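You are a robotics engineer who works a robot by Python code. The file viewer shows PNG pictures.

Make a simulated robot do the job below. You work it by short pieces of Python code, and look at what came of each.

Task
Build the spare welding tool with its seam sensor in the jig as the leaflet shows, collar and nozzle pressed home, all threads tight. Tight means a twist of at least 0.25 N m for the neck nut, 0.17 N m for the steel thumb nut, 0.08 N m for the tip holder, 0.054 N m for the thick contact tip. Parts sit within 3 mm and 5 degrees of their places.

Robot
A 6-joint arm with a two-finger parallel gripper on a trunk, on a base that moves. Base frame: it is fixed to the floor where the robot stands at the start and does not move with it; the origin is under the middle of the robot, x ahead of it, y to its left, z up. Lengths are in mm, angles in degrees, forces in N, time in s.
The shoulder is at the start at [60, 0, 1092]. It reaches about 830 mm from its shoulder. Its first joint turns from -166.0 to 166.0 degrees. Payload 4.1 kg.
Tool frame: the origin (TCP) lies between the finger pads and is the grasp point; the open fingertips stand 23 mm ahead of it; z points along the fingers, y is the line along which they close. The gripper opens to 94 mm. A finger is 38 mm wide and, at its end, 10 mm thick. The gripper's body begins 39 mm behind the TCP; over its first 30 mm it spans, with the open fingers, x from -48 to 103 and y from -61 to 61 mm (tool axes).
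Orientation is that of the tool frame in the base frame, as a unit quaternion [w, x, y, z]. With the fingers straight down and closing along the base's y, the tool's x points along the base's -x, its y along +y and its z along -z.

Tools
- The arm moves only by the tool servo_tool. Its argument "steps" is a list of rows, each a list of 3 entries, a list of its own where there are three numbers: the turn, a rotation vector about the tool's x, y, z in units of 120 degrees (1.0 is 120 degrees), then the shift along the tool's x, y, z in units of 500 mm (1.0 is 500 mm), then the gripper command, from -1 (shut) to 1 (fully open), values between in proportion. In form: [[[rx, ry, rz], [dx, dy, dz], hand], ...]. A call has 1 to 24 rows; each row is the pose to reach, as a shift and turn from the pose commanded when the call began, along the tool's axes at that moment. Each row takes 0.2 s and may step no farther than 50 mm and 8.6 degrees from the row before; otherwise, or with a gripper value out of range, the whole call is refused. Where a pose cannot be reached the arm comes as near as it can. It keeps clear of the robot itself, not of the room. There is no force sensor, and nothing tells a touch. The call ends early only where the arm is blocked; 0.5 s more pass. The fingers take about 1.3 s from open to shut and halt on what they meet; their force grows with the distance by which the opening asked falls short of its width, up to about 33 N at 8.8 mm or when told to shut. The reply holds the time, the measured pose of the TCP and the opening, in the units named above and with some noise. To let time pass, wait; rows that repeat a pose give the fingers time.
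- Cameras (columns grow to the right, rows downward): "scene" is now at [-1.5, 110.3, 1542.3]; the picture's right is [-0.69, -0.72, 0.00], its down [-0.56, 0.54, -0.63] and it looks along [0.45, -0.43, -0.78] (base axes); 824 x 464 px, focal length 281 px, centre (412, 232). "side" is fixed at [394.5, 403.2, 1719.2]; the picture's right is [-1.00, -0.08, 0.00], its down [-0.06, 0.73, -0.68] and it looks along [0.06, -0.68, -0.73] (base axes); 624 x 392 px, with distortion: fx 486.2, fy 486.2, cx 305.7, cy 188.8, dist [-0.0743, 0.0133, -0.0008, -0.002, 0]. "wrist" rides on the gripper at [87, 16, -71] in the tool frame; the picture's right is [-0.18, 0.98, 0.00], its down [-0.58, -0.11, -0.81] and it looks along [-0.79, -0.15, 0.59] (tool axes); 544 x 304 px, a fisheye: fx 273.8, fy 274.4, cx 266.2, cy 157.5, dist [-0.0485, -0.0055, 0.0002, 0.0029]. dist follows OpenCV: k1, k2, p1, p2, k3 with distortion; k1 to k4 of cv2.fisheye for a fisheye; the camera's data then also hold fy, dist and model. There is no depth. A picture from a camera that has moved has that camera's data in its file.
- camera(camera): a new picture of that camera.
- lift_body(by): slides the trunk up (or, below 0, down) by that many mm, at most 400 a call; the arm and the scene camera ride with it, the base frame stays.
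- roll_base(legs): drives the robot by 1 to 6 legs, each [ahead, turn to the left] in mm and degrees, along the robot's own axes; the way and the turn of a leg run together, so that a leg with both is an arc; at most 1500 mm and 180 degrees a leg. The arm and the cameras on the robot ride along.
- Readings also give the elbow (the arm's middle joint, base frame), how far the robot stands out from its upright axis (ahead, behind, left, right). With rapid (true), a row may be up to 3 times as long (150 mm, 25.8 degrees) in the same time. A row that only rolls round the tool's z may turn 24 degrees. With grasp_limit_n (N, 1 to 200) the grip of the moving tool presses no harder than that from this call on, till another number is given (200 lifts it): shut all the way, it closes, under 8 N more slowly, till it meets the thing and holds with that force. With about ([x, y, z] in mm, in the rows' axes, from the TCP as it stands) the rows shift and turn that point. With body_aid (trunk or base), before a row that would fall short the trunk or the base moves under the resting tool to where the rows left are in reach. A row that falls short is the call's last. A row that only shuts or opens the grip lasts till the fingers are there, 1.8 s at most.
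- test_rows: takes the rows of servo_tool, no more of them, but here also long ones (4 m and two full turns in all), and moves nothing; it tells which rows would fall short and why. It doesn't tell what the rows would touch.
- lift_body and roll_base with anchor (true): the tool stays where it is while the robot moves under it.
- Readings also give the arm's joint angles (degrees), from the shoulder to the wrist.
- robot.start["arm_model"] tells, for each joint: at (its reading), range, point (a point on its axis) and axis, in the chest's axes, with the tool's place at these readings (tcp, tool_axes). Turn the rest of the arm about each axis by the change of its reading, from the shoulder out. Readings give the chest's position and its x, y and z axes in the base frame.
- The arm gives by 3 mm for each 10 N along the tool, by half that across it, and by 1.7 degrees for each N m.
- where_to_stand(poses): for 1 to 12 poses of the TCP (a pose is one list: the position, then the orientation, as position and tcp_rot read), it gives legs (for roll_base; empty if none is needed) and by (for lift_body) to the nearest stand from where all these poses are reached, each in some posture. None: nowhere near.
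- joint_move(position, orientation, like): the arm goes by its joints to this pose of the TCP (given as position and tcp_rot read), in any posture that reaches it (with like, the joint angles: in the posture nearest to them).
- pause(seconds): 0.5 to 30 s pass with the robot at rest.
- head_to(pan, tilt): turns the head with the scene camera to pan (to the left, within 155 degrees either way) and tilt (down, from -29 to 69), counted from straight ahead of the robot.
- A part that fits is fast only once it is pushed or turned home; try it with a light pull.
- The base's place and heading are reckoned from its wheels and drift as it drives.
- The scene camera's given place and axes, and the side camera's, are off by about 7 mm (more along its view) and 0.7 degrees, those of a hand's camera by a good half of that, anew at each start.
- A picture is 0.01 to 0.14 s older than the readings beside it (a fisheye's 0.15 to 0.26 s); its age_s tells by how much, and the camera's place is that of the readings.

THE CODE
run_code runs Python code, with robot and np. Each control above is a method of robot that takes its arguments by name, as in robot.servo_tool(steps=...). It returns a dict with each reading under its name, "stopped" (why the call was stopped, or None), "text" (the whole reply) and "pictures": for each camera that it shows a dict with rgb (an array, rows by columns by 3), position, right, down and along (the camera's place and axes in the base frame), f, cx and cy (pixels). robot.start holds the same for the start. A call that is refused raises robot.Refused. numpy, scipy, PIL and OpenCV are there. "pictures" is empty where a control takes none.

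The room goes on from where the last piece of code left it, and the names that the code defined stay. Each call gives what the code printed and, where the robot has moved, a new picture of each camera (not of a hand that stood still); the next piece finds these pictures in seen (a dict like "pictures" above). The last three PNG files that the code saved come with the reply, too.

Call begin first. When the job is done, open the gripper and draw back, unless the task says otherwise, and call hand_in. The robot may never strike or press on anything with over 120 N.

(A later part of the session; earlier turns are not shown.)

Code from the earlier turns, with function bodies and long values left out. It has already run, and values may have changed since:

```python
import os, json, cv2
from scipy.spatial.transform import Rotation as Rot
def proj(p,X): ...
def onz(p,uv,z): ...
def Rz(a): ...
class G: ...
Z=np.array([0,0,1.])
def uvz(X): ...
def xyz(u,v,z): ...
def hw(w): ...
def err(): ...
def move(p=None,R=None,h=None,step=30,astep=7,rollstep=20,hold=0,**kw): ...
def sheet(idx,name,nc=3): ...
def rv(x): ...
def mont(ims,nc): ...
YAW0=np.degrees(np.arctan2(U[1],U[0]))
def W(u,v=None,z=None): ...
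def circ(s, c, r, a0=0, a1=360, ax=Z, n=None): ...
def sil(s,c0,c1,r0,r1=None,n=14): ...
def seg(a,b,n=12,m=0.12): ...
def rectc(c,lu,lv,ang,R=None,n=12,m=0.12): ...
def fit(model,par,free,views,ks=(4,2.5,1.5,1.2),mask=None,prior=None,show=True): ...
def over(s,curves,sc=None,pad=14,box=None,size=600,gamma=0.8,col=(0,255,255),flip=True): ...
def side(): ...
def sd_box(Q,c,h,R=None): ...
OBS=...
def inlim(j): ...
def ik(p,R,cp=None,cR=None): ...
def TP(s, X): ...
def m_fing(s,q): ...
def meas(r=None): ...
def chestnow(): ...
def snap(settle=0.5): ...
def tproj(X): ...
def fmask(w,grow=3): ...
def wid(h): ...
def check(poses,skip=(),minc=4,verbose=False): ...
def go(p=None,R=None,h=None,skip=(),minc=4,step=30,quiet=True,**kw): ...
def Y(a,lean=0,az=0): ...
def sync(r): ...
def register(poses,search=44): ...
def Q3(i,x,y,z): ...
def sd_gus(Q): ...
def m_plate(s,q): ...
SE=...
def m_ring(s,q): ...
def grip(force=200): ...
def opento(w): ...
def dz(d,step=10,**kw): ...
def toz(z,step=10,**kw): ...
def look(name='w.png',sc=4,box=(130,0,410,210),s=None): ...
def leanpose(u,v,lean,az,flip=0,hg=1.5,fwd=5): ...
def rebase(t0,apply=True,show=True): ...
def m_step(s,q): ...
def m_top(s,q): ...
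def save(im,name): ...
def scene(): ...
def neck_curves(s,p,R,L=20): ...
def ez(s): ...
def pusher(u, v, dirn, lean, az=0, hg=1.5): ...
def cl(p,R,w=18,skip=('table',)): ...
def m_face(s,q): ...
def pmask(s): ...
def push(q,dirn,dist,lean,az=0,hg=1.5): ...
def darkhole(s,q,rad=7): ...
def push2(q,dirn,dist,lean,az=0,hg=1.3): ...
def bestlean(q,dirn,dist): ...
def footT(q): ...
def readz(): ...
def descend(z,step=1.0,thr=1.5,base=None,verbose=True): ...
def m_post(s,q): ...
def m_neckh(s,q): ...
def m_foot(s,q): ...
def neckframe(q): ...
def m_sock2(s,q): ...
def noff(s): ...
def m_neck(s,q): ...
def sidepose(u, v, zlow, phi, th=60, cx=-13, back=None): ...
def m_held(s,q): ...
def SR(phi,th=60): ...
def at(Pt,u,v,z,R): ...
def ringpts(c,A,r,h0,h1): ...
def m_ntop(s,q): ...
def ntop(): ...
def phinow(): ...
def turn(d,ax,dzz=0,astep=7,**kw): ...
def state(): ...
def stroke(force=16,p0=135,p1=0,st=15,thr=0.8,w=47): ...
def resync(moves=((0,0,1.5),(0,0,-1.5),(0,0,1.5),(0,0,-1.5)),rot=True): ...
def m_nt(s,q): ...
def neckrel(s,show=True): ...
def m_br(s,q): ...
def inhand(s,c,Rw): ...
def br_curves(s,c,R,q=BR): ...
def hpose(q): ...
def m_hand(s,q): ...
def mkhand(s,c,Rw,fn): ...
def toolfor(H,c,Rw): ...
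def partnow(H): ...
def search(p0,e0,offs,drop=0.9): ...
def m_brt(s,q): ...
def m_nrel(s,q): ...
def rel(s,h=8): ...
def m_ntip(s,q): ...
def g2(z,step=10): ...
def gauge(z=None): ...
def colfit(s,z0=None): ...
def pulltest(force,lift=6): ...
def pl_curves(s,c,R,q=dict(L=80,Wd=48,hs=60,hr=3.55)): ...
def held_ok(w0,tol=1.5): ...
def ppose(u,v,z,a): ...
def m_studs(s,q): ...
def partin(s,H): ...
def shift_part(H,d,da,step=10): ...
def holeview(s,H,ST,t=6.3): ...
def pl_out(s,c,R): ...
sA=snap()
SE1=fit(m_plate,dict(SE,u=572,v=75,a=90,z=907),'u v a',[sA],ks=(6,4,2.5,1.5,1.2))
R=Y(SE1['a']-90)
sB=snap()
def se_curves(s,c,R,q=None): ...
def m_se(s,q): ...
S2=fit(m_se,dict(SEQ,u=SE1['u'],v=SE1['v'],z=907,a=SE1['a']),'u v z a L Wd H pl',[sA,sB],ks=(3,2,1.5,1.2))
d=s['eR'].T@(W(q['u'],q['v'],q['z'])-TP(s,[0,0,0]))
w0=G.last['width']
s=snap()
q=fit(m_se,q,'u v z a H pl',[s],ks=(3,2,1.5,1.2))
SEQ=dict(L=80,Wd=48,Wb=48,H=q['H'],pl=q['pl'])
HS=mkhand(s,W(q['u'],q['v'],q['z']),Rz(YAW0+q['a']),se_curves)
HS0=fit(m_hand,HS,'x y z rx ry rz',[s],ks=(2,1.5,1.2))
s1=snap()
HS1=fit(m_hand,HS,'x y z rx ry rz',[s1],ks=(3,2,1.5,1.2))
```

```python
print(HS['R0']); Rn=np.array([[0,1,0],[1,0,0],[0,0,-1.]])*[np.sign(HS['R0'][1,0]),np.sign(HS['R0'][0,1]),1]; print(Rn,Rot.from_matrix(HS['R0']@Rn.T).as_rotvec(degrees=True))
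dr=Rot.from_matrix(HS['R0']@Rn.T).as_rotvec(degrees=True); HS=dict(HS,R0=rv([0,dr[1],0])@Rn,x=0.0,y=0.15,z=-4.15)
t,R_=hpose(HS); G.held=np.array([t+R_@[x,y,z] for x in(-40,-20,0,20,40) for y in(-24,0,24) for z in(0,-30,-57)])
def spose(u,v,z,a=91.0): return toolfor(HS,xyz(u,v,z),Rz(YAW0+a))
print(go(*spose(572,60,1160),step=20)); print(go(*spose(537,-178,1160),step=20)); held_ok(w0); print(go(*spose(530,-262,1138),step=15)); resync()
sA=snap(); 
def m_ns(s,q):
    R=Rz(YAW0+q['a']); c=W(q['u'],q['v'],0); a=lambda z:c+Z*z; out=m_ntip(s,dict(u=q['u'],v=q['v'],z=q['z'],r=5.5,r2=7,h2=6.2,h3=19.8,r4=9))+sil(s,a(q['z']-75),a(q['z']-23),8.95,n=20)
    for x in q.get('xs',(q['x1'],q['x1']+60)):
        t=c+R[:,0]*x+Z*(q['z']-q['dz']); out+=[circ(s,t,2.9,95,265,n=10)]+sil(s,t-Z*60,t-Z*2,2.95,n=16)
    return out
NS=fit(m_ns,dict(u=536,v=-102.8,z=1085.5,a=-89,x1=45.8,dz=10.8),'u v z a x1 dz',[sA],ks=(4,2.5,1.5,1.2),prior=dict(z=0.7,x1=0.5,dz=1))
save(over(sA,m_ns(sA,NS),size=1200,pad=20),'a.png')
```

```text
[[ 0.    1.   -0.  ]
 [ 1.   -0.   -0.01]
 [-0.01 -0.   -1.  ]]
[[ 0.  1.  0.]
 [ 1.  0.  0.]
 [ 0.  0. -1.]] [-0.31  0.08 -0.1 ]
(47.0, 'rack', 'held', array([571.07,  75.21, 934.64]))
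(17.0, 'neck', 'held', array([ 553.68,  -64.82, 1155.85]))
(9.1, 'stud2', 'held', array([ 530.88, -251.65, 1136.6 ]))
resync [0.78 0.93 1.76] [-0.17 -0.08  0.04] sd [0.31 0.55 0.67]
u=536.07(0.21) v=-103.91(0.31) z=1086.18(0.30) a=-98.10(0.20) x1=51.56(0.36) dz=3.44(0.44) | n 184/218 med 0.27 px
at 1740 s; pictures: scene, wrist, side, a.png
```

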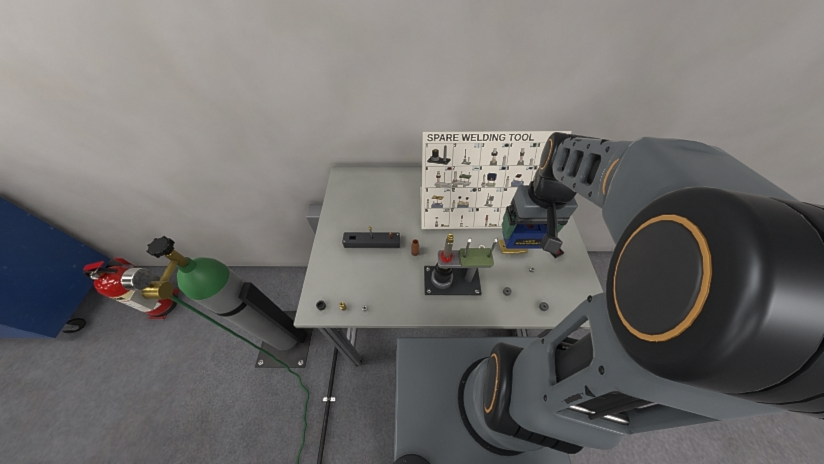

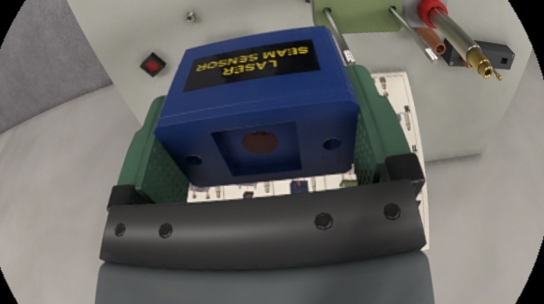

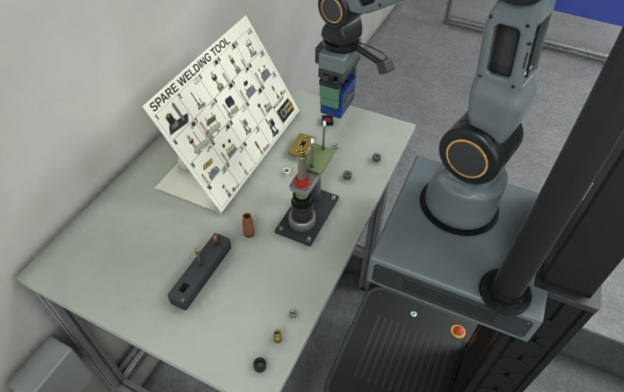

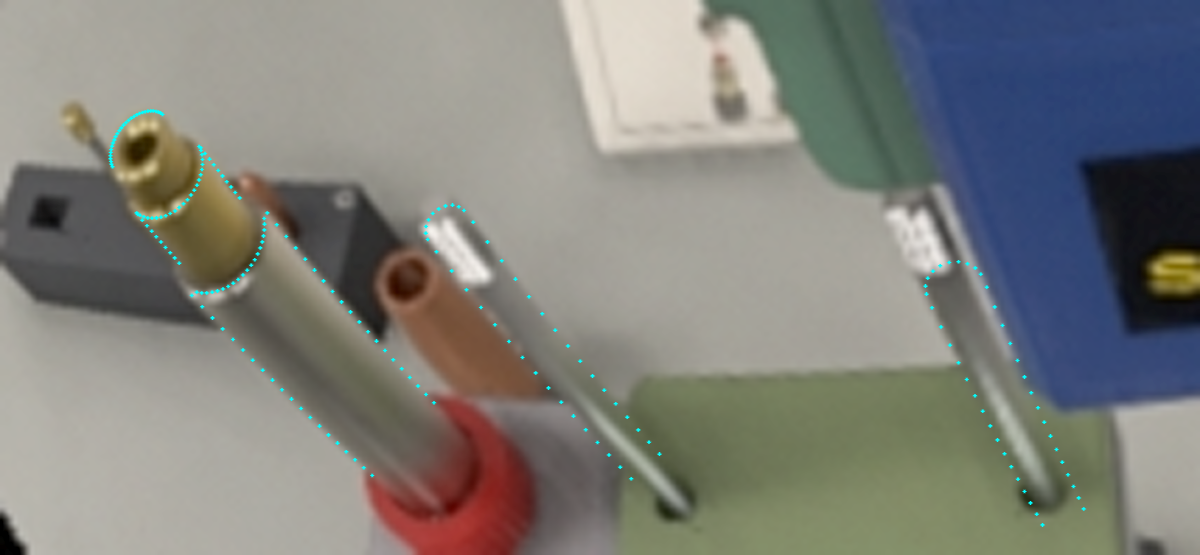

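```python
N0=dict(u=536,v=-102.8,z=1085.5,a=-89,x1=45.8,dz=10.8)
NS=fit(m_ns,N0,'u v z',[sA],ks=(3,2,1.5,1.2),prior=dict(z=0.7)); NS=fit(m_ns,NS,'u v z a x1 dz',[sA],ks=(1.5,1.2),prior=dict(z=0.5,a=0.3,x1=0.3,dz=0.5)); im0=over(sA,m_ns(sA,NS),size=1000,pad=20)
print(go(*spose(537,-262,1146),step=15)); print(go(*spose(537,-178.3,1146),step=15)); move(*spose(537,-178.3,1137),quiet=True,step=5)
def stud_off(s,H,show=True):
    q=fit(m_ns,dict(N0,xs=()),'u v z',[s],ks=(3,2,1.5,1.2),prior=dict(z=0.4),show=show); c,a=partin(s,H); tgt=np.array([q['u'],q['v']])+75.8*np.array([np.cos(np.radians(-89)),np.sin(np.radians(-89))]); return q,tgt-c[:2],c,a
s=snap(); q,d,c,a=stud_off(s,HS); print(d,c,a,ez(s),uvz(err()[1]))
save(mont([im0,over(s,m_ns(s,q),box=(330,0,460,110),size=800)],2),'a.png')
```

```text
u=536.90(0.12) v=-102.61(0.10) z=1084.56(0.16) | n 165/218 med 0.32 px
u=536.85(0.18) v=-102.70(0.25) z=1084.61(0.26) a=-88.97(0.26) x1=45.72(0.23) dz=9.81(0.57) | n 168/218 med 0.32 px
(16.7, 'stud2', 'held', array([ 537.01, -262.15, 1141.85]))
(13.0, 'stud2', 'held', array([ 537.01, -250.19, 1141.85]))
u=539.19(0.45) v=-101.13(0.31) z=1080.80(0.69) | n 119/134 med 0.34 px
[3.72 1.92] [ 536.8  -178.84 1137.17] 90.9247820862359 [-0.3  -0.78  0.25] [ 0.27 -0.1   0.05]
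at 1744 s; pictures: scene, wrist, side, a.png
```

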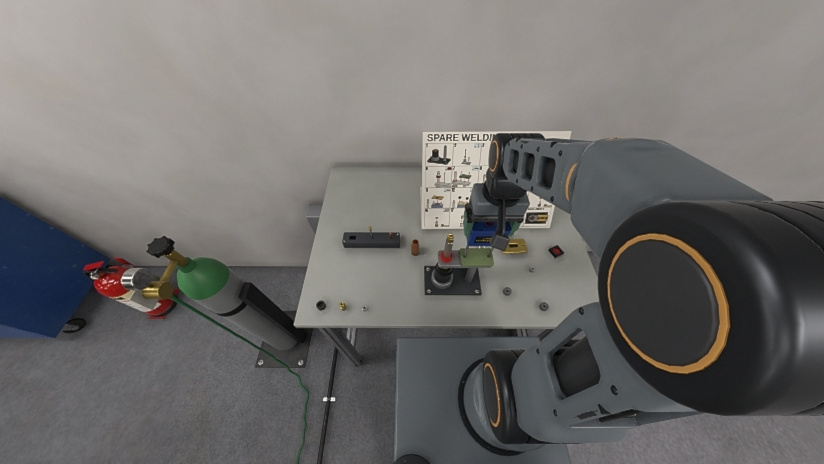

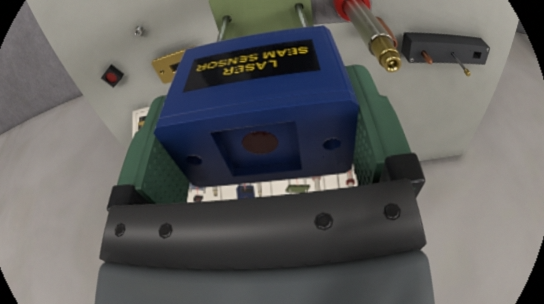

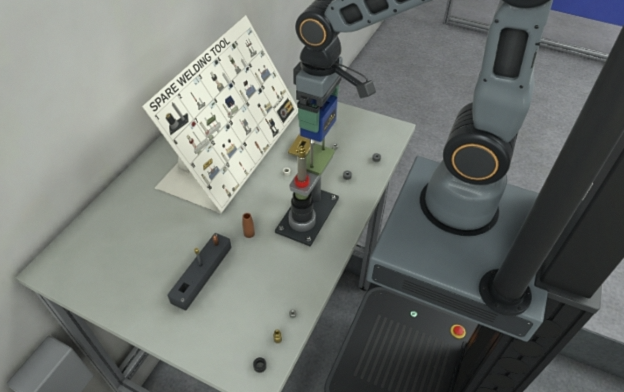

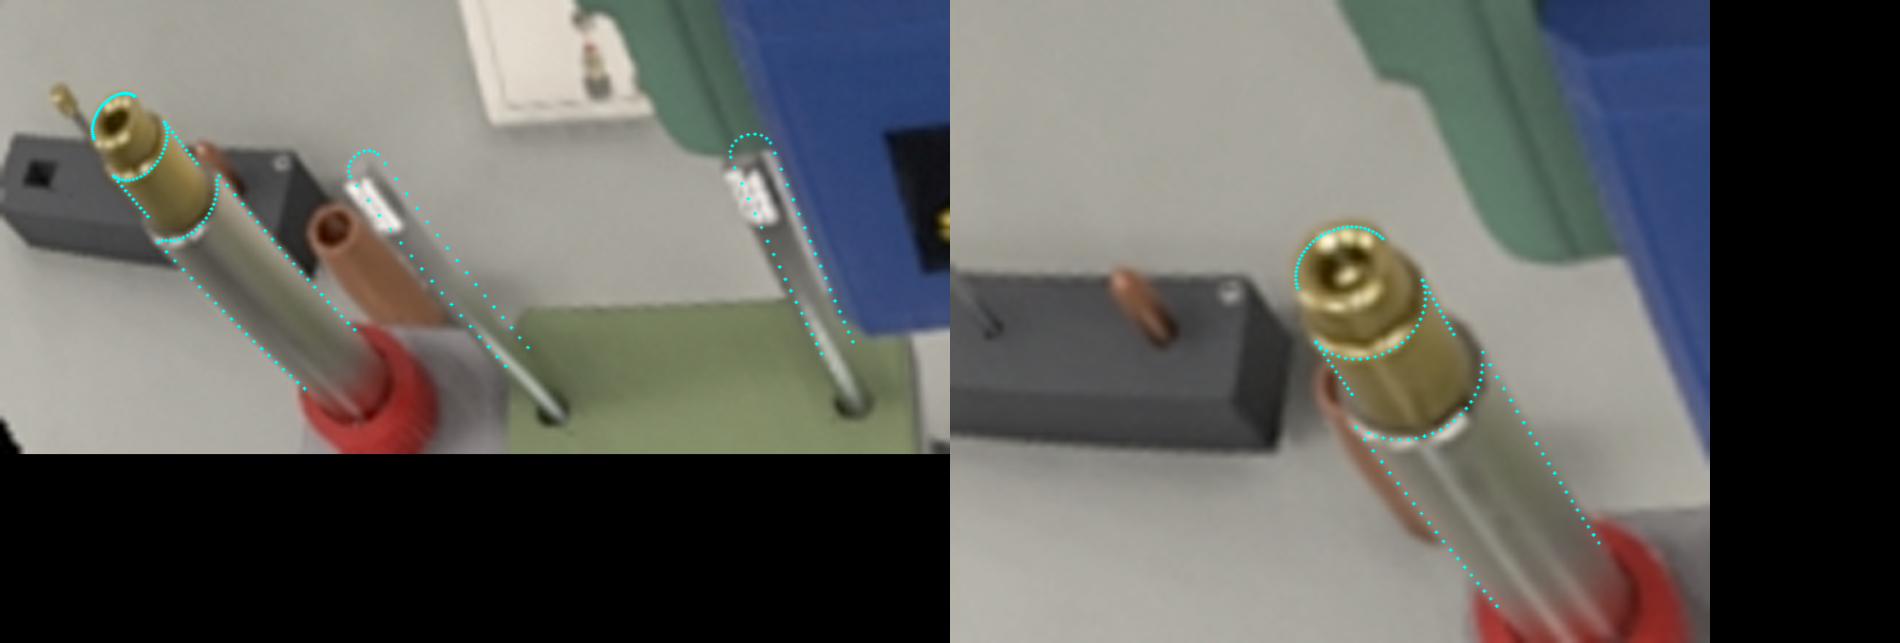

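```python
def m_feet(s,q):
    R=Rz(YAW0+q['a']); c=W(q['u'],q['v'],q['z']); out=[]
    for sg in(-1,1):
        t=c+R[:,0]*sg*30; out+=sil(s,t+Z*3,t+Z*q['L'],2.95,n=12)+[circ(s,t,3.55,-110,110,n=12)]
    return out
qn=fit(m_ns,dict(N0,xs=(),z=1085.3),'u v',[s],ks=(3,2,1.5,1.2))
qf=fit(m_feet,dict(u=537,v=-178,z=994,a=-89,L=25),'u v a',[s],ks=(3,2,1.5,1.2))
print(partin(s,HS))
save(mont([over(s,m_feet(s,qf),box=(200,0,330,50),size=1100),over(s,m_ns(s,qn),box=(330,0,460,110),size=800)],2),'a.png')
```

```text
u=536.35(0.06) v=-102.98(0.05) | n 119/134 med 0.26 px
u=536.38(0.18) v=-176.94(0.13) a=-88.81(0.37) | n 55/72 med 0.41 px
(array([ 536.8 , -178.84, 1137.17]), 90.9247820862359)
at 1744 s; pictures: a.png
```

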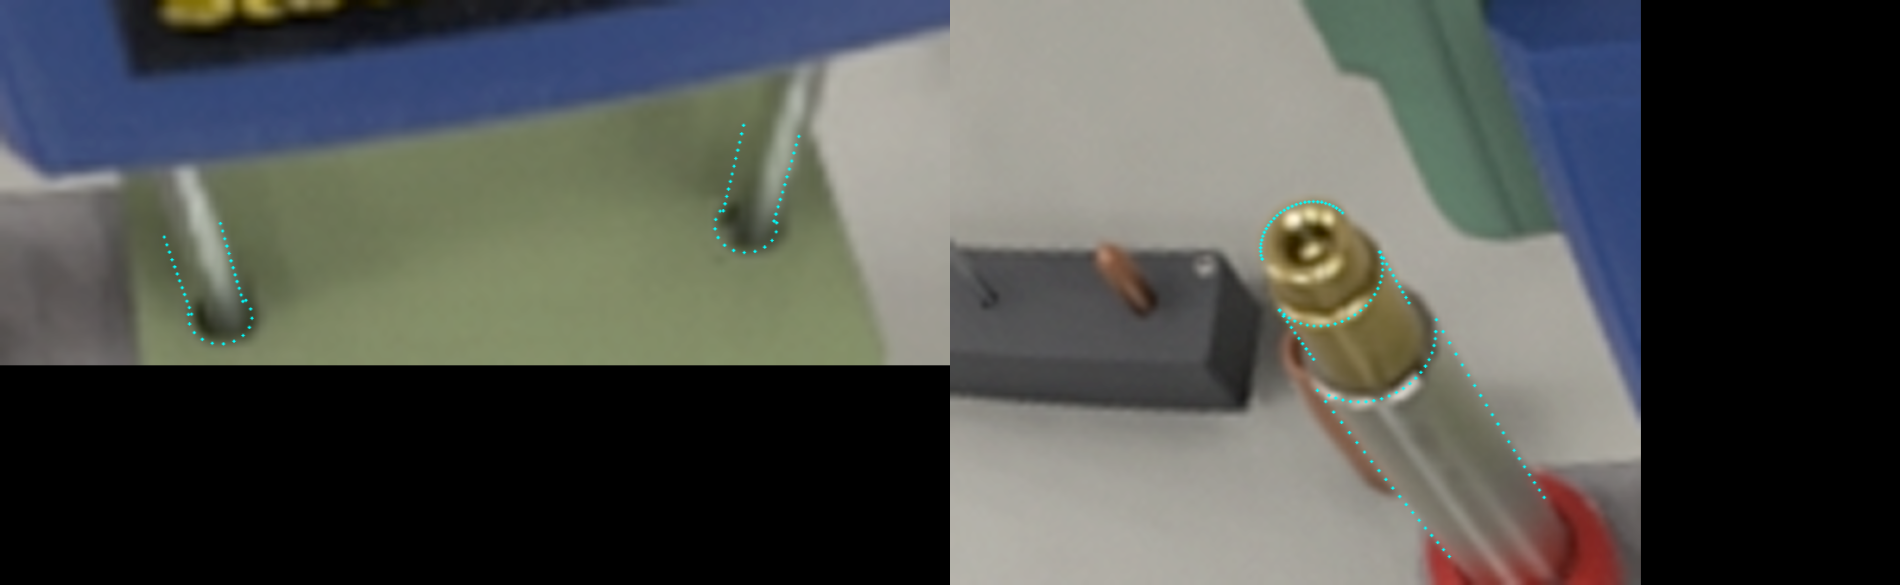

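```python
shift_part(HS,(0.2,0.3,-2),0)
for i in range(8):
    dz(-1.3,tol=12); e,a=state(); print(round(partnow(HS)[2],1),e,a)
    if e[2]>2.0: break
```

```text
1133.7 [ 0.57 -0.64 -0.06] [ 0.24 -0.07 -0.04]
1132.4 [ 0.01 -0.14  0.03] [ 0.27 -0.1   0.03]
1131.1 [ 0.78  0.33 -0.6 ] [ 0.26 -0.12 -0.02]
1129.8 [-0.35  0.38 -0.29] [ 0.25 -0.12 -0.01]
1128.5 [-0.3  -0.15  0.13] [ 0.24 -0.1  -0.02]
1127.2 [ 0.73 -1.2   0.01] [ 0.25 -0.09  0.01]
1125.9 [-0.28  0.59  1.11] [ 0.21 -0.12  0.  ]
1124.6 [-0.1  -0.07 -0.01] [ 0.22 -0.11  0.  ]
at 1752 s; pictures: scene, wrist, side
```

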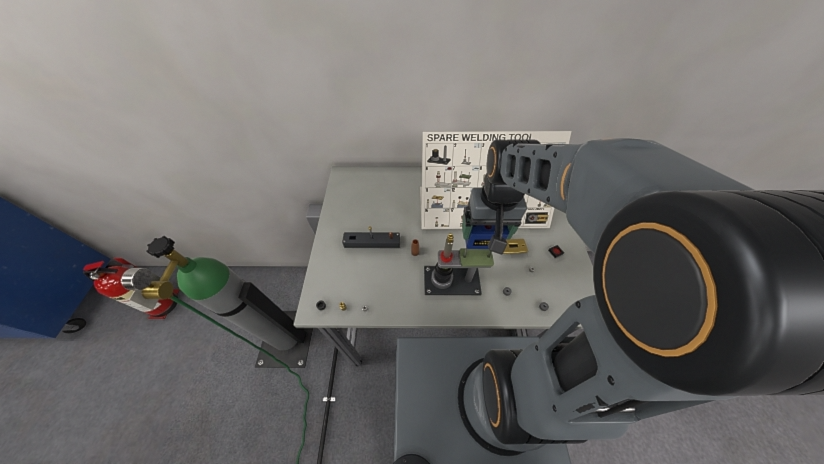

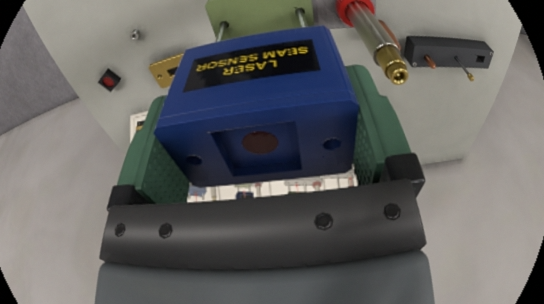

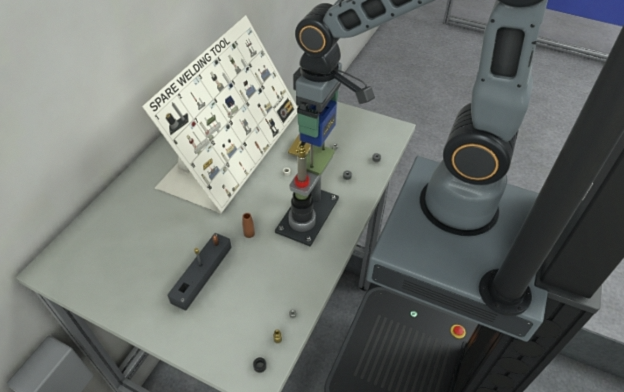

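```python
for z in (1119,1110,1098,1085,1076,1066,1057):
    dz(z-partnow(HS)[2],5,tol=12); e,a=state(); print(z,e,a,cl(G.p,G.R,80)[:2])
    if e[2]>2.0: break
else:
    zc=descend(G.p[2]-11,1.0,1.8); print(partnow(HS))
s=snap(0); HS1=fit(m_hand,HS,'x y z ry',[s],ks=(3,2,1.5,1.2)); s1=side()
save(mont([over(s,[],box=(130,0,480,220),size=1000),cv2.resize(s1['rgb'][110:250,240:380],None,fx=6,fy=6,interpolation=cv2.INTER_CUBIC)],2),'a.png')
```

```text
1119 [ 0.87 -0.75  0.19] [ 0.21 -0.1  -0.01] [(17.1, 'stud2', 'hand'), (17.5, 'stud1', 'hand')]
1110 [-0.02 -1.08 -0.47] [ 0.24 -0.1  -0.04] [(9.4, 'stud2', 'hand'), (10.2, 'stud1', 'hand')]
1098 [ 0.37 -0.6   0.33] [ 0.27 -0.07 -0.02] [(6.5, 'stud2', 'hand'), (7.6, 'stud1', 'hand')]
1085 [-0.03  0.54  0.85] [ 0.24 -0.11 -0.05] [(6.5, 'stud2', 'hand'), (7.6, 'stud1', 'hand')]
1076 [-1.63 -1.04  0.66] [ 0.21 -0.08  0.02] [(6.5, 'stud2', 'hand'), (7.6, 'stud1', 'hand')]
1066 [-0.76  0.29 -0.65] [ 0.18 -0.11 -0.03] [(6.5, 'stud2', 'hand'), (7.6, 'stud1', 'hand')]
1057 [ 0.61 -0.51 -0.13] [ 0.25 -0.09 -0.03] [(6.5, 'stud2', 'hand'), (7.6, 'stud1', 'hand')]
contact [(1050.9, 0.4), (1049.9, -0.2), (1048.9, 0.2), (1047.9, 1.0), (1046.9, 2.0)] lat [-0.28 -0.82] -> z 1048.8
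[ 537.2 -178.  1051. ]
x=-0.38(0.13) y=0.07(0.06) z=-3.91(0.10) ry=0.63(0.11) | n 98/138 med 0.29 px
at 1768 s; pictures: scene, wrist, side, a.png
```

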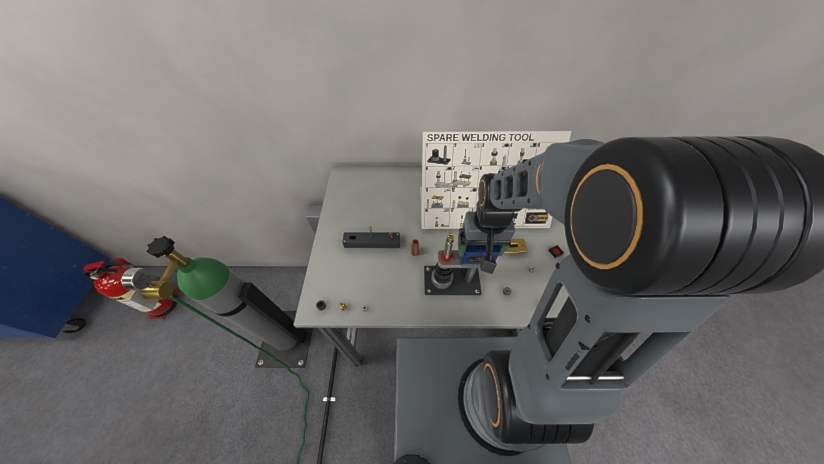

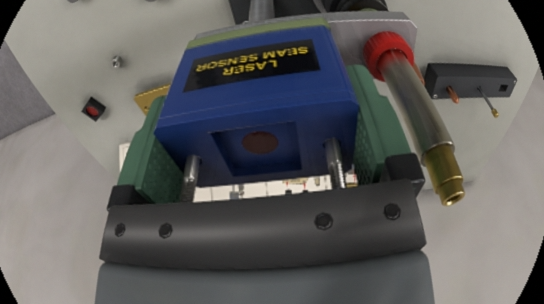

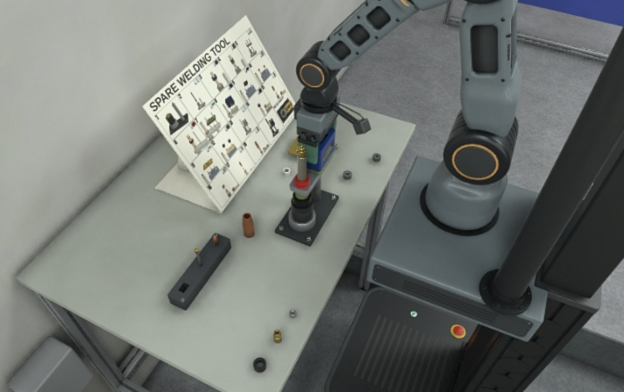

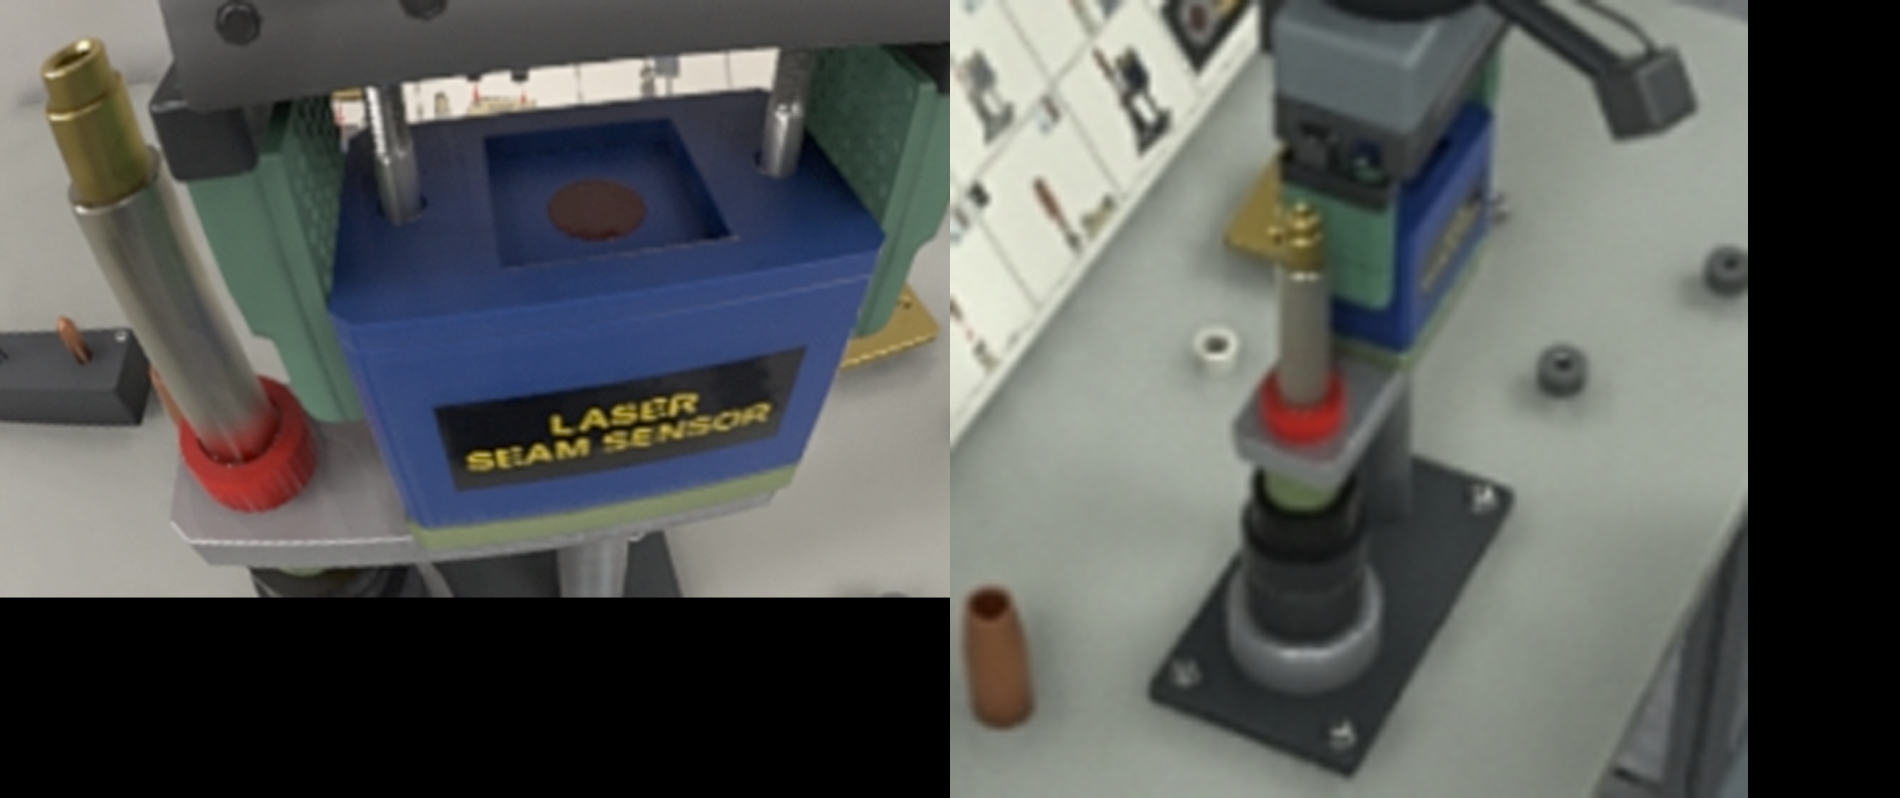

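```python
toz(zc); opento(86); G.held=None; print(go(G.p+Z*75,step=10,minc=2))
OBS['stack']=lambda Q: sd_box(Q,np.array((537,-178,1020)),np.array((24.5,40.5,33)))
print(go(xyz(515,-178,1125),Y(0))); resync(); sA=snap()
SJ=fit(m_se,dict(SEQ,u=537,v=-178,z=1052.5,a=91),'u v z a',[sA],ks=(3,2,1.5,1.2)); im=over(sA,m_se(sA,SJ),size=800,pad=20)
print(go(xyz(600,-400,1125),Y(0),hw(60))); print(go(xyz(615,-457,940),Y(0))); sB=snap()
c=proj(sB,W(633,-457,860))[0].astype(int); im2=over(sB,[],box=(c[0]-50,c[1]-45,c[0]+50,c[1]+45),size=800,gamma=0.6)
save(mont([im,im2],2),'a.png')
```

```text
(9.3, 'neck', 'hand', array([ 537.21, -178.15, 1059.49]))
(21.6, 'neck', 'hand', array([ 526.1 , -178.07, 1124.39]))
resync [ 0.05 -0.36 -0.15] [ 0.16 -0.23 -0.07] sd [0.39 0.36 0.51]
u=537.74(0.13) v=-178.17(0.05) z=1052.02(0.17) a=91.20(0.14) | n 129/138 med 0.19 px
(26.0, 'stud1', 'hand', array([ 519.29, -189.44, 1124.86]))
(54.6, 'filter', 'hand', array([ 615., -457.,  940.]))
at 1781 s; pictures: scene, wrist, side, a.png
```

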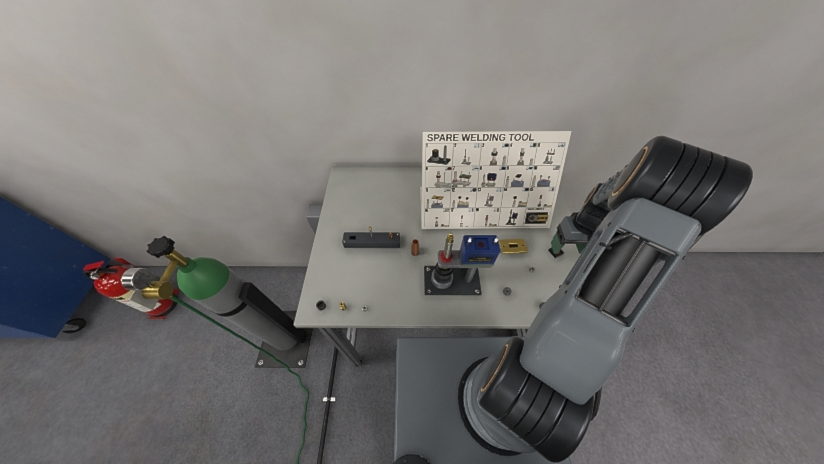

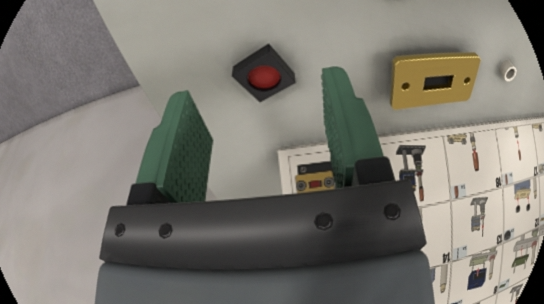

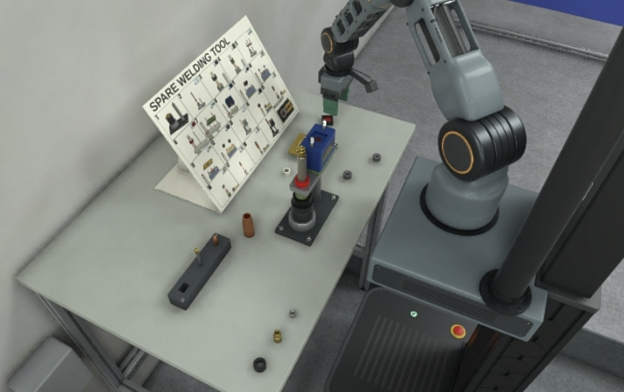

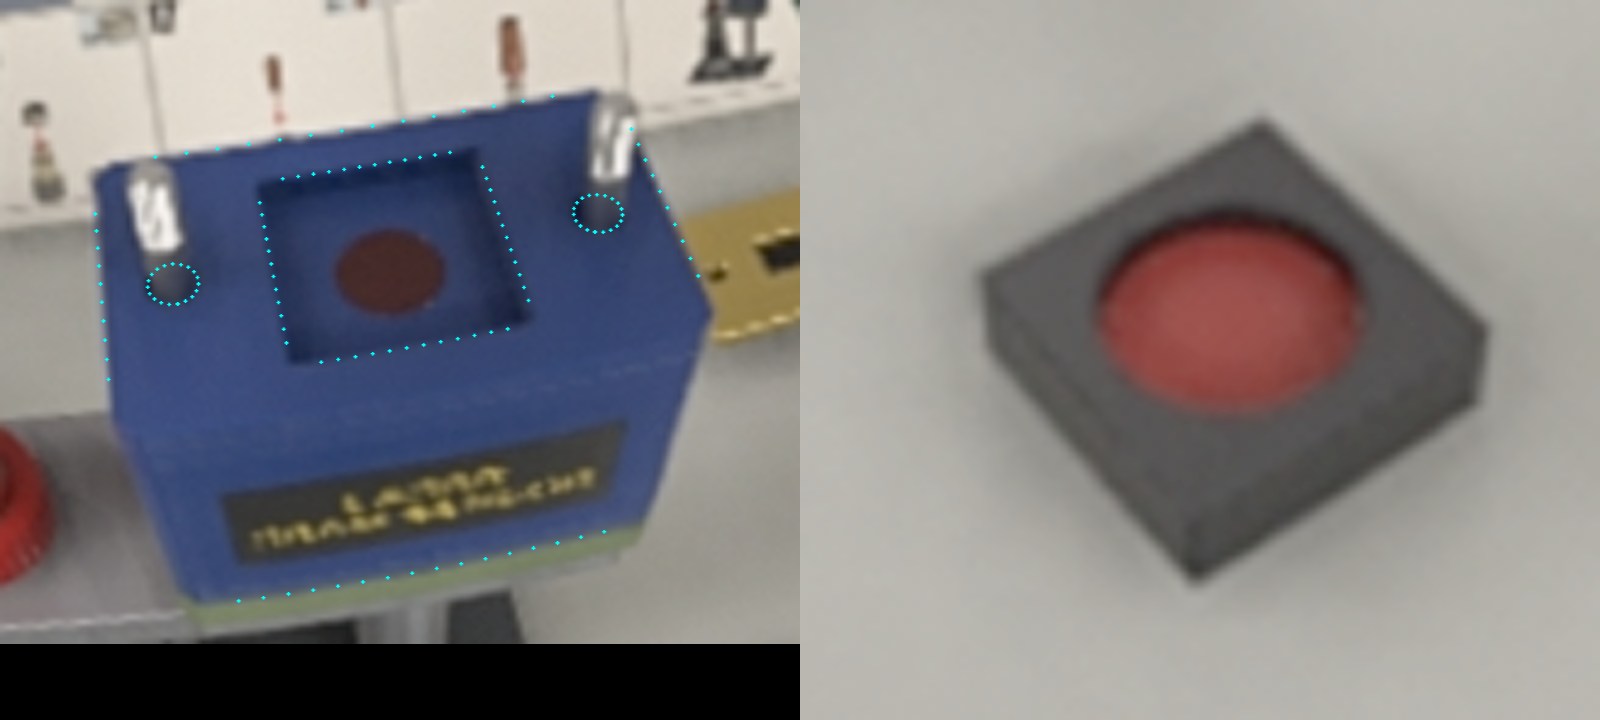

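```python
def fi_curves(s,c,R,q=None):
    q=q or FQ; a=q['S']/2; P=lambda x,y,z=0:c+R@np.array([x,y,z]); cam_=R.T@(s['position']-c); out=[circ(s,c,q['rl'],100,260,ax=R[:,2],n=14)]
    for (nx,ny) in((1,0),(-1,0),(0,1),(0,-1)):
        z=-q['H'] if cam_[0]*nx+cam_[1]*ny>a else 0
        out.append(seg(P(a*nx-a*ny,a*ny-a*nx,z),P(a*nx+a*ny,a*ny+a*nx,z),14,0.08))
    return out
def m_fi(s,q): return fi_curves(s,W(q['u'],q['v'],q['z']),Rz(YAW0+q['a']),q)
cs=[uvz(onz(sB,(c[0]+50-x/8,c[1]+45-y/8),862)) for x,y in[(1262-800,118),(1490-800,328),(1192-800,520),(982-800,278)]]; print(np.round(cs,1))
cc=np.mean(cs,0); e=np.array(cs[0])-cs[3]; a0=np.degrees(np.arctan2(e[1],e[0])); print(cc,a0)
FQ=fit(m_fi,dict(u=cc[0],v=cc[1],z=862,a=a0,S=32,H=12,rl=11),'u v a S H rl',[sB],ks=(4,2.5,1.5,1.2))
yaw=(FQ['a']%90); print(yaw); print(go(xyz(FQ['u'],FQ['v'],915),Y(yaw))); sC=snap()
FQ=fit(m_fi,FQ,'u v z a S H rl',[sB,sC],ks=(4,2.5,1.5,1.2))
def m_pock(s,q):
    R=Rz(YAW0+SJ['a']); c=W(SJ['u'],SJ['v'],SJ['z']); sg=-np.sign((s['position']-c)@R[:,1]); a=SEQ['pl']/2
    return [seg(c+R@[-a,sg*a,-q['d']],c+R@[a,sg*a,-q['d']],16,0.2),circ(s,c-Z*q['d2'],q['r'],n=30)]
qp=fit(m_pock,dict(d=5.5,d2=5.5,r=8),'d d2 r',[sA],ks=(2,1.5,1.2))
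save(mont([over(sB,m_fi(sB,FQ),size=600),over(sC,m_fi(sC,FQ),size=600),over(sA,m_pock(sA,qp),size=600,gamma=0.5)],3),'a.png')
```

```text
[[ 657.3 -467.9  862. ]
 [ 629.3 -481.9  862. ]
 [ 615.2 -453.6  862. ]
 [ 643.1 -440.2  862. ]]
[ 636.22 -460.91  862.  ] -62.729500541930946
u=635.52(0.24) v=-461.13(0.06) a=-63.87(0.24) S=32.17(0.34) H=9.89(0.84) rl=11.56(0.19) | n 70/70 med 0.06 px
26.125807210789567
(29.2, 'filter', 'hand', array([ 635.52, -461.13,  915.  ]))
u=637.42(0.17) v=-460.86(0.04) z=861.38(0.23) a=-63.97(0.19) S=31.76(0.11) H=11.61(0.23) rl=11.36(0.11) | n 127/140 med 0.11 px
d=4.80(0.14) d2=4.62(0.12) r=7.57(0.06) | n 46/46 med 0.16 px
at 1783 s; pictures: scene, wrist, side, a.png
```

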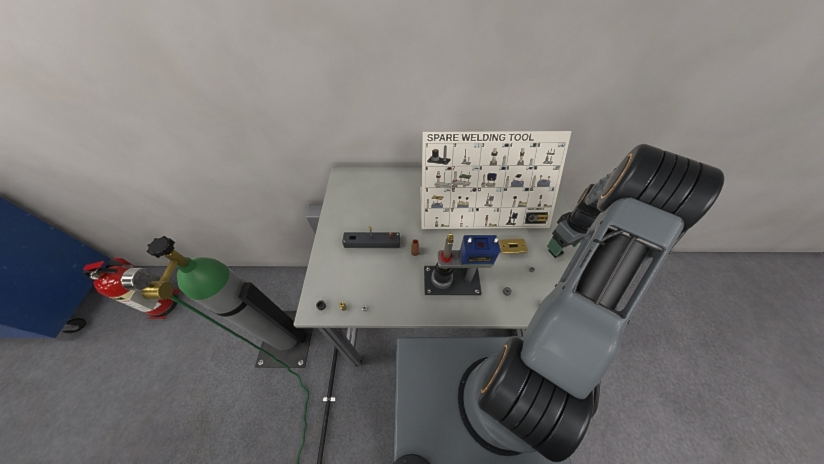

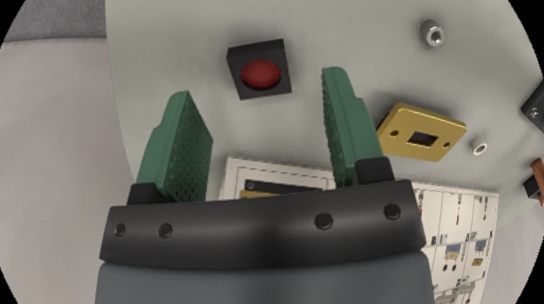

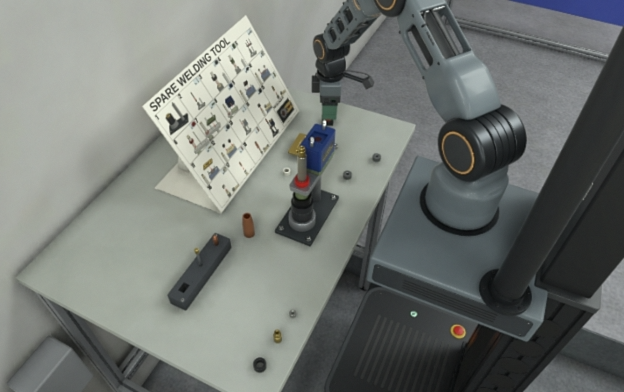

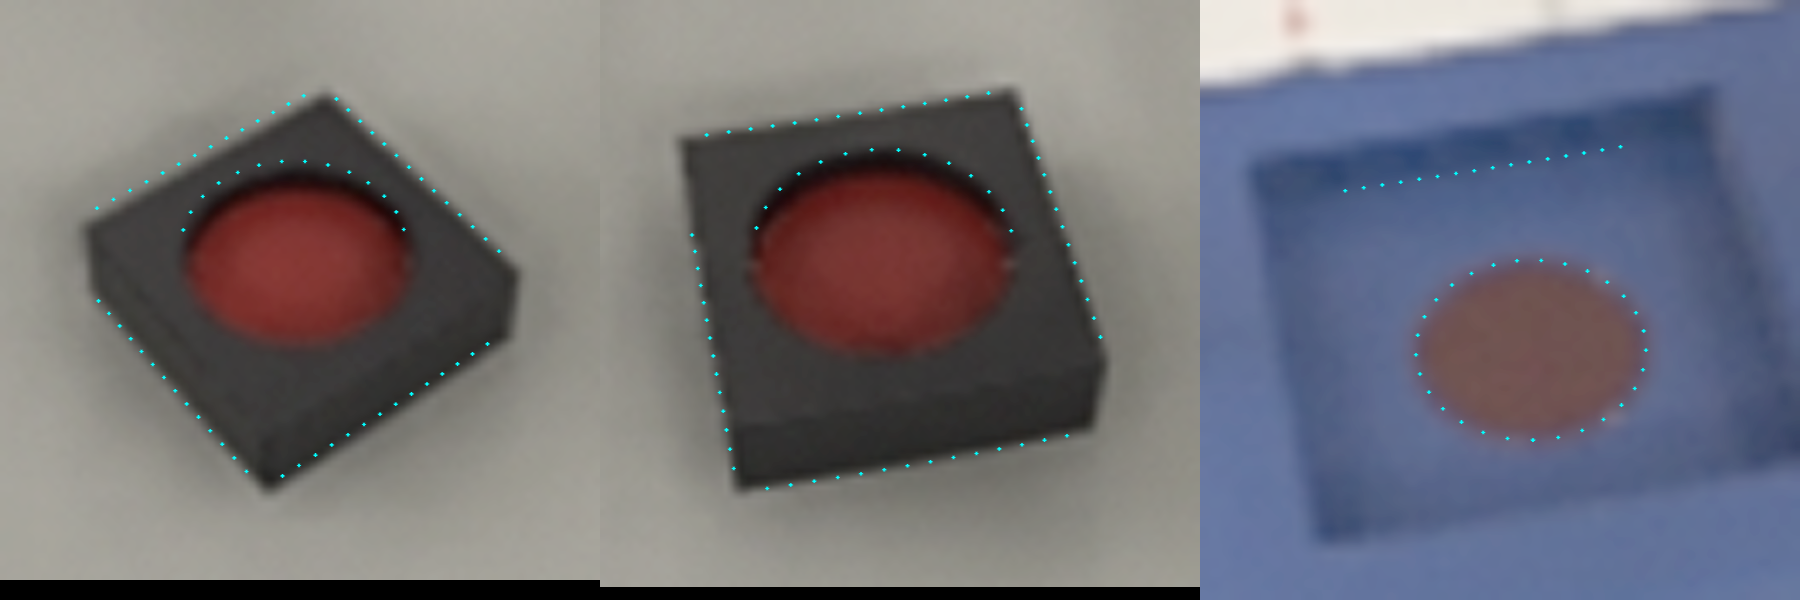

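```python
FQ=fit(m_fi,dict(FQ,S=31.9,H=12,z=861.6),'u v a',[sC],ks=(2,1.5,1.2)); R=Y(FQ['a']%90)
print(go(xyz(FQ['u'],FQ['v'],895),R,hw(46))); print(go(xyz(FQ['u'],FQ['v'],877.7),R,skip=('filter','table'),step=6)); s=snap(); q=fit(m_fi,FQ,'u v a',[s],ks=(3,2,1.5)); d=s['eR'].T@(W(q['u'],q['v'],q['z'])-TP(s,[0,0,0])); print(d,ez(s))
move(G.p+G.R@np.array([d[0],d[1]-0.2,0]),quiet=True); grip(200); w0=G.last['width']; s=snap(); q=fit(m_fi,q,'u v a',[s],ks=(3,2,1.5)); print(ez(s))
HF=mkhand(s,W(q['u'],q['v'],q['z']),Rz(YAW0+q['a']),fi_curves); print(hpose(HF))
OBS.pop('filter'); dz(10,4); s1=snap(); held_ok(w0); HF1=fit(m_hand,HF,'x y z rz',[s1],ks=(3,2,1.5,1.2),prior=dict(z=0.5))
dz(50,8); s2=snap(); held_ok(w0); HF2=fit(m_hand,HF,'x y z rz',[s2],ks=(3,2,1.5,1.2),prior=dict(z=0.5))
save(mont([over(a,m_hand(a,HF),size=620,pad=25,gamma=0.6) for a in(s,s1,s2)],3),'a.png')
```

```text
u=637.43(0.08) v=-460.78(0.06) a=-64.09(0.29) | n 70/70 med 0.25 px
(9.4, 'filter', 'hand', array([ 637.43, -460.78,  895.  ]))
(45.4, 'yellow', 'hand', array([ 637.43, -460.78,  877.7 ]))
u=636.75(0.06) v=-461.33(0.05) a=-63.73(0.27) | n 68/70 med 0.34 px
[-0.02 -0.43 15.72] [-1.26 -0.23 -0.56]
grip width 30.9 err [-0.6   0.62 -0.45]
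u=636.43(0.09) v=-460.77(0.10) a=-64.05(0.52) | n 40/70 med 0.31 px
[-1.53  0.28 -0.56]
(array([ 0.03,  0.46, 15.73]), array([[-0., -1.,  0.],
       [-1.,  0.,  0.],
       [-0., -0., -1.]]))
x=-1.88(0.25) y=-0.24(0.20) z=17.96(0.28) rz=0.03(0.40) | n 39/70 med 0.19 px
x=-1.20(0.21) y=0.45(0.15) z=17.23(0.25) rz=-0.07(0.34) | n 40/70 med 0.16 px
at 1791 s; pictures: scene, wrist, side, a.png
```

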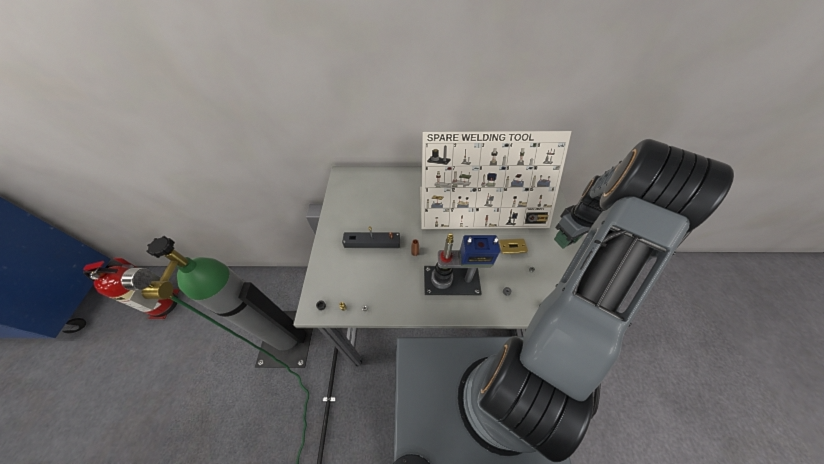

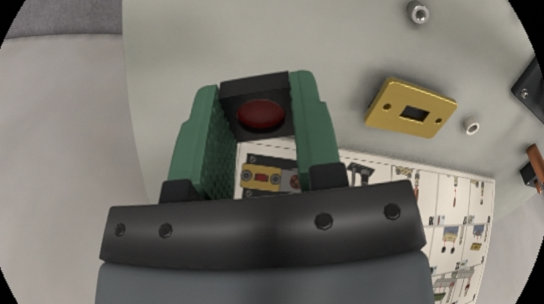

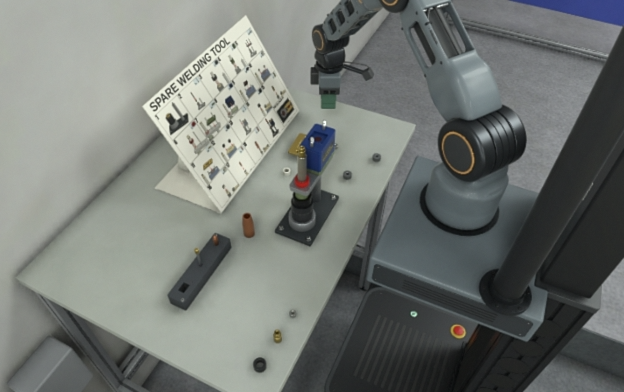

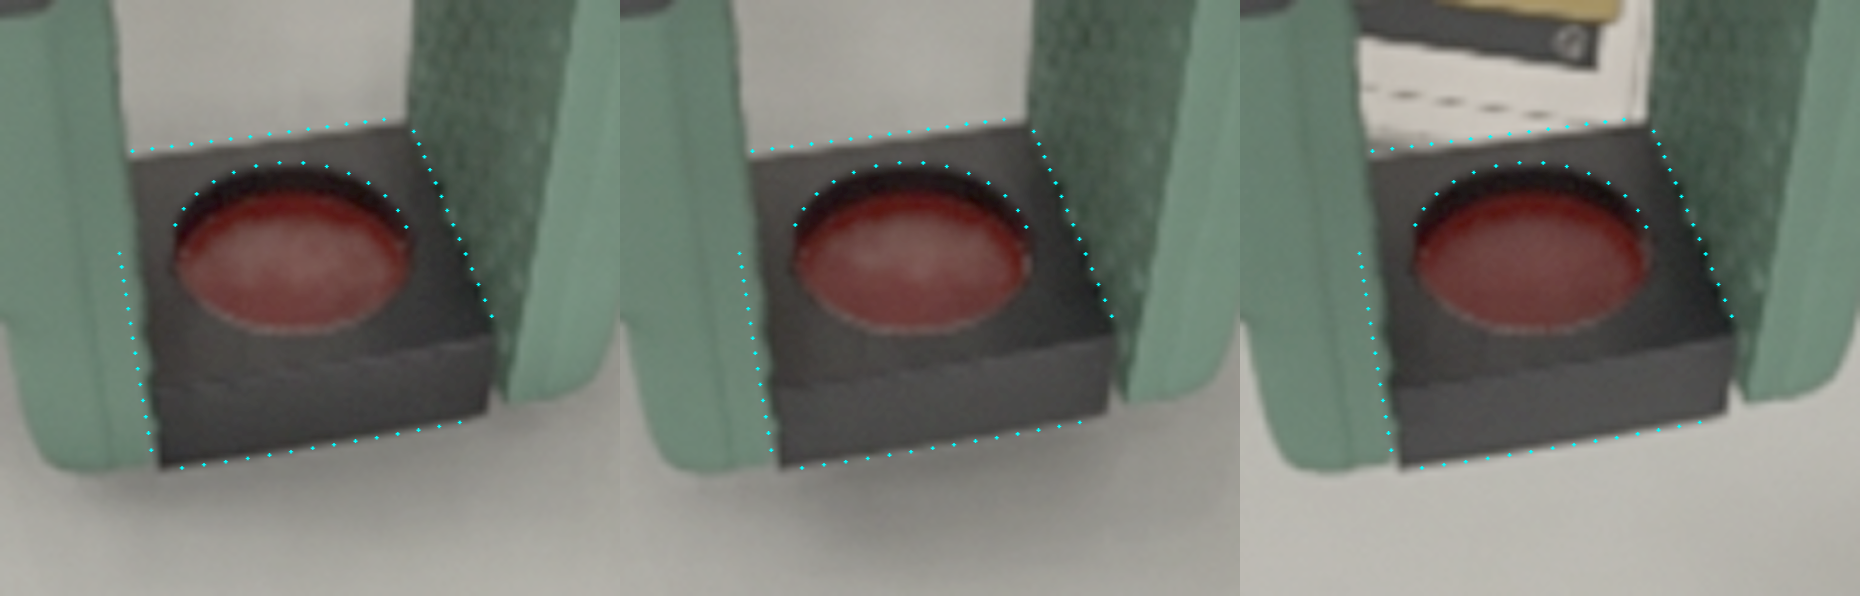

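```python
Rn=np.array([[0,-1,0],[-1,0,0],[0,0,-1.]]); print(Rot.from_matrix(HF['R0']@Rn.T).as_rotvec(degrees=True))
FQ=dict(FQ,H=11.3); HF=dict(HF,R0=Rn,x=0.2,y=0.25,z=16.2)
t,R_=hpose(HF); G.held=np.array([t+R_@[x,y,z] for x in(-16,0,16) for y in(-16,0,16) for z in(0,-12)])
def fpose(u,v,z,a=1.1): return toolfor(HF,xyz(u,v,z),Rz(YAW0+a))
print(go(xyz(600,-400,1125),step=20)); held_ok(w0); p,R=fpose(537.3,-178,1105); print(phinow()); print(go(xyz(560,-300,1125),R,step=20)); print(go(p,R,step=20)); held_ok(w0); resync()
print(go(*fpose(537.3,-178,1082),step=8)); sA=snap()
def m_top2(s,q):
    R=Rz(YAW0+q['a']); c=W(q['u'],q['v'],q['z']); P=lambda x,y:c+R@np.array([x,y,0]); a=SEQ['pl']/2
    out=[seg(P(-40,-20),P(-40,20),14,0.05),seg(P(-37,-24),P(-20,-24),8,0),seg(P(-37,24),P(-20,24),8,0),seg(P(-a,-a),P(-a,a),16,0.08)]
    if q.get('sides'): out+=[seg(P(-a,sg*a),P(-a+q['sides'],sg*a),8,0.1) for sg in(-1,1)]
    return out
q=fit(m_top2,dict(SJ,z=1052.3,sides=14),'u v a',[sA],ks=(3,2,1.5,1.2)); print(partin(sA,HF))
save(over(sA,m_top2(sA,q)+m_hand(sA,HF),box=(190,0,350,150),size=1100,gamma=0.6),'a.png')
```

```text
[ 0.04 -0.16 -0.03]
(74.7, 'table', 'hand', array([ 635.5 , -457.74,  948.72]))
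25.914122422433877
(74.5, 'stud2', 'hand', array([ 560., -300., 1125.]))
(17.4, 'stud2', 'held', array([ 539.59, -188.9 , 1121.55]))
resync [-0.58 -0.28 -1.3 ] [-0.18 -0.05  0.07] sd [0.39 0.42 0.4 ]
(10.3, 'stud1', 'held', array([ 537.55, -177.8 , 1098.2 ]))
u=536.43(0.09) v=-178.68(0.05) a=90.78(0.19) | n 59/62 med 0.14 px
(array([ 536.69, -178.03, 1083.17]), 1.2044783586236534)
at 1804 s; pictures: scene, wrist, side, a.png
```

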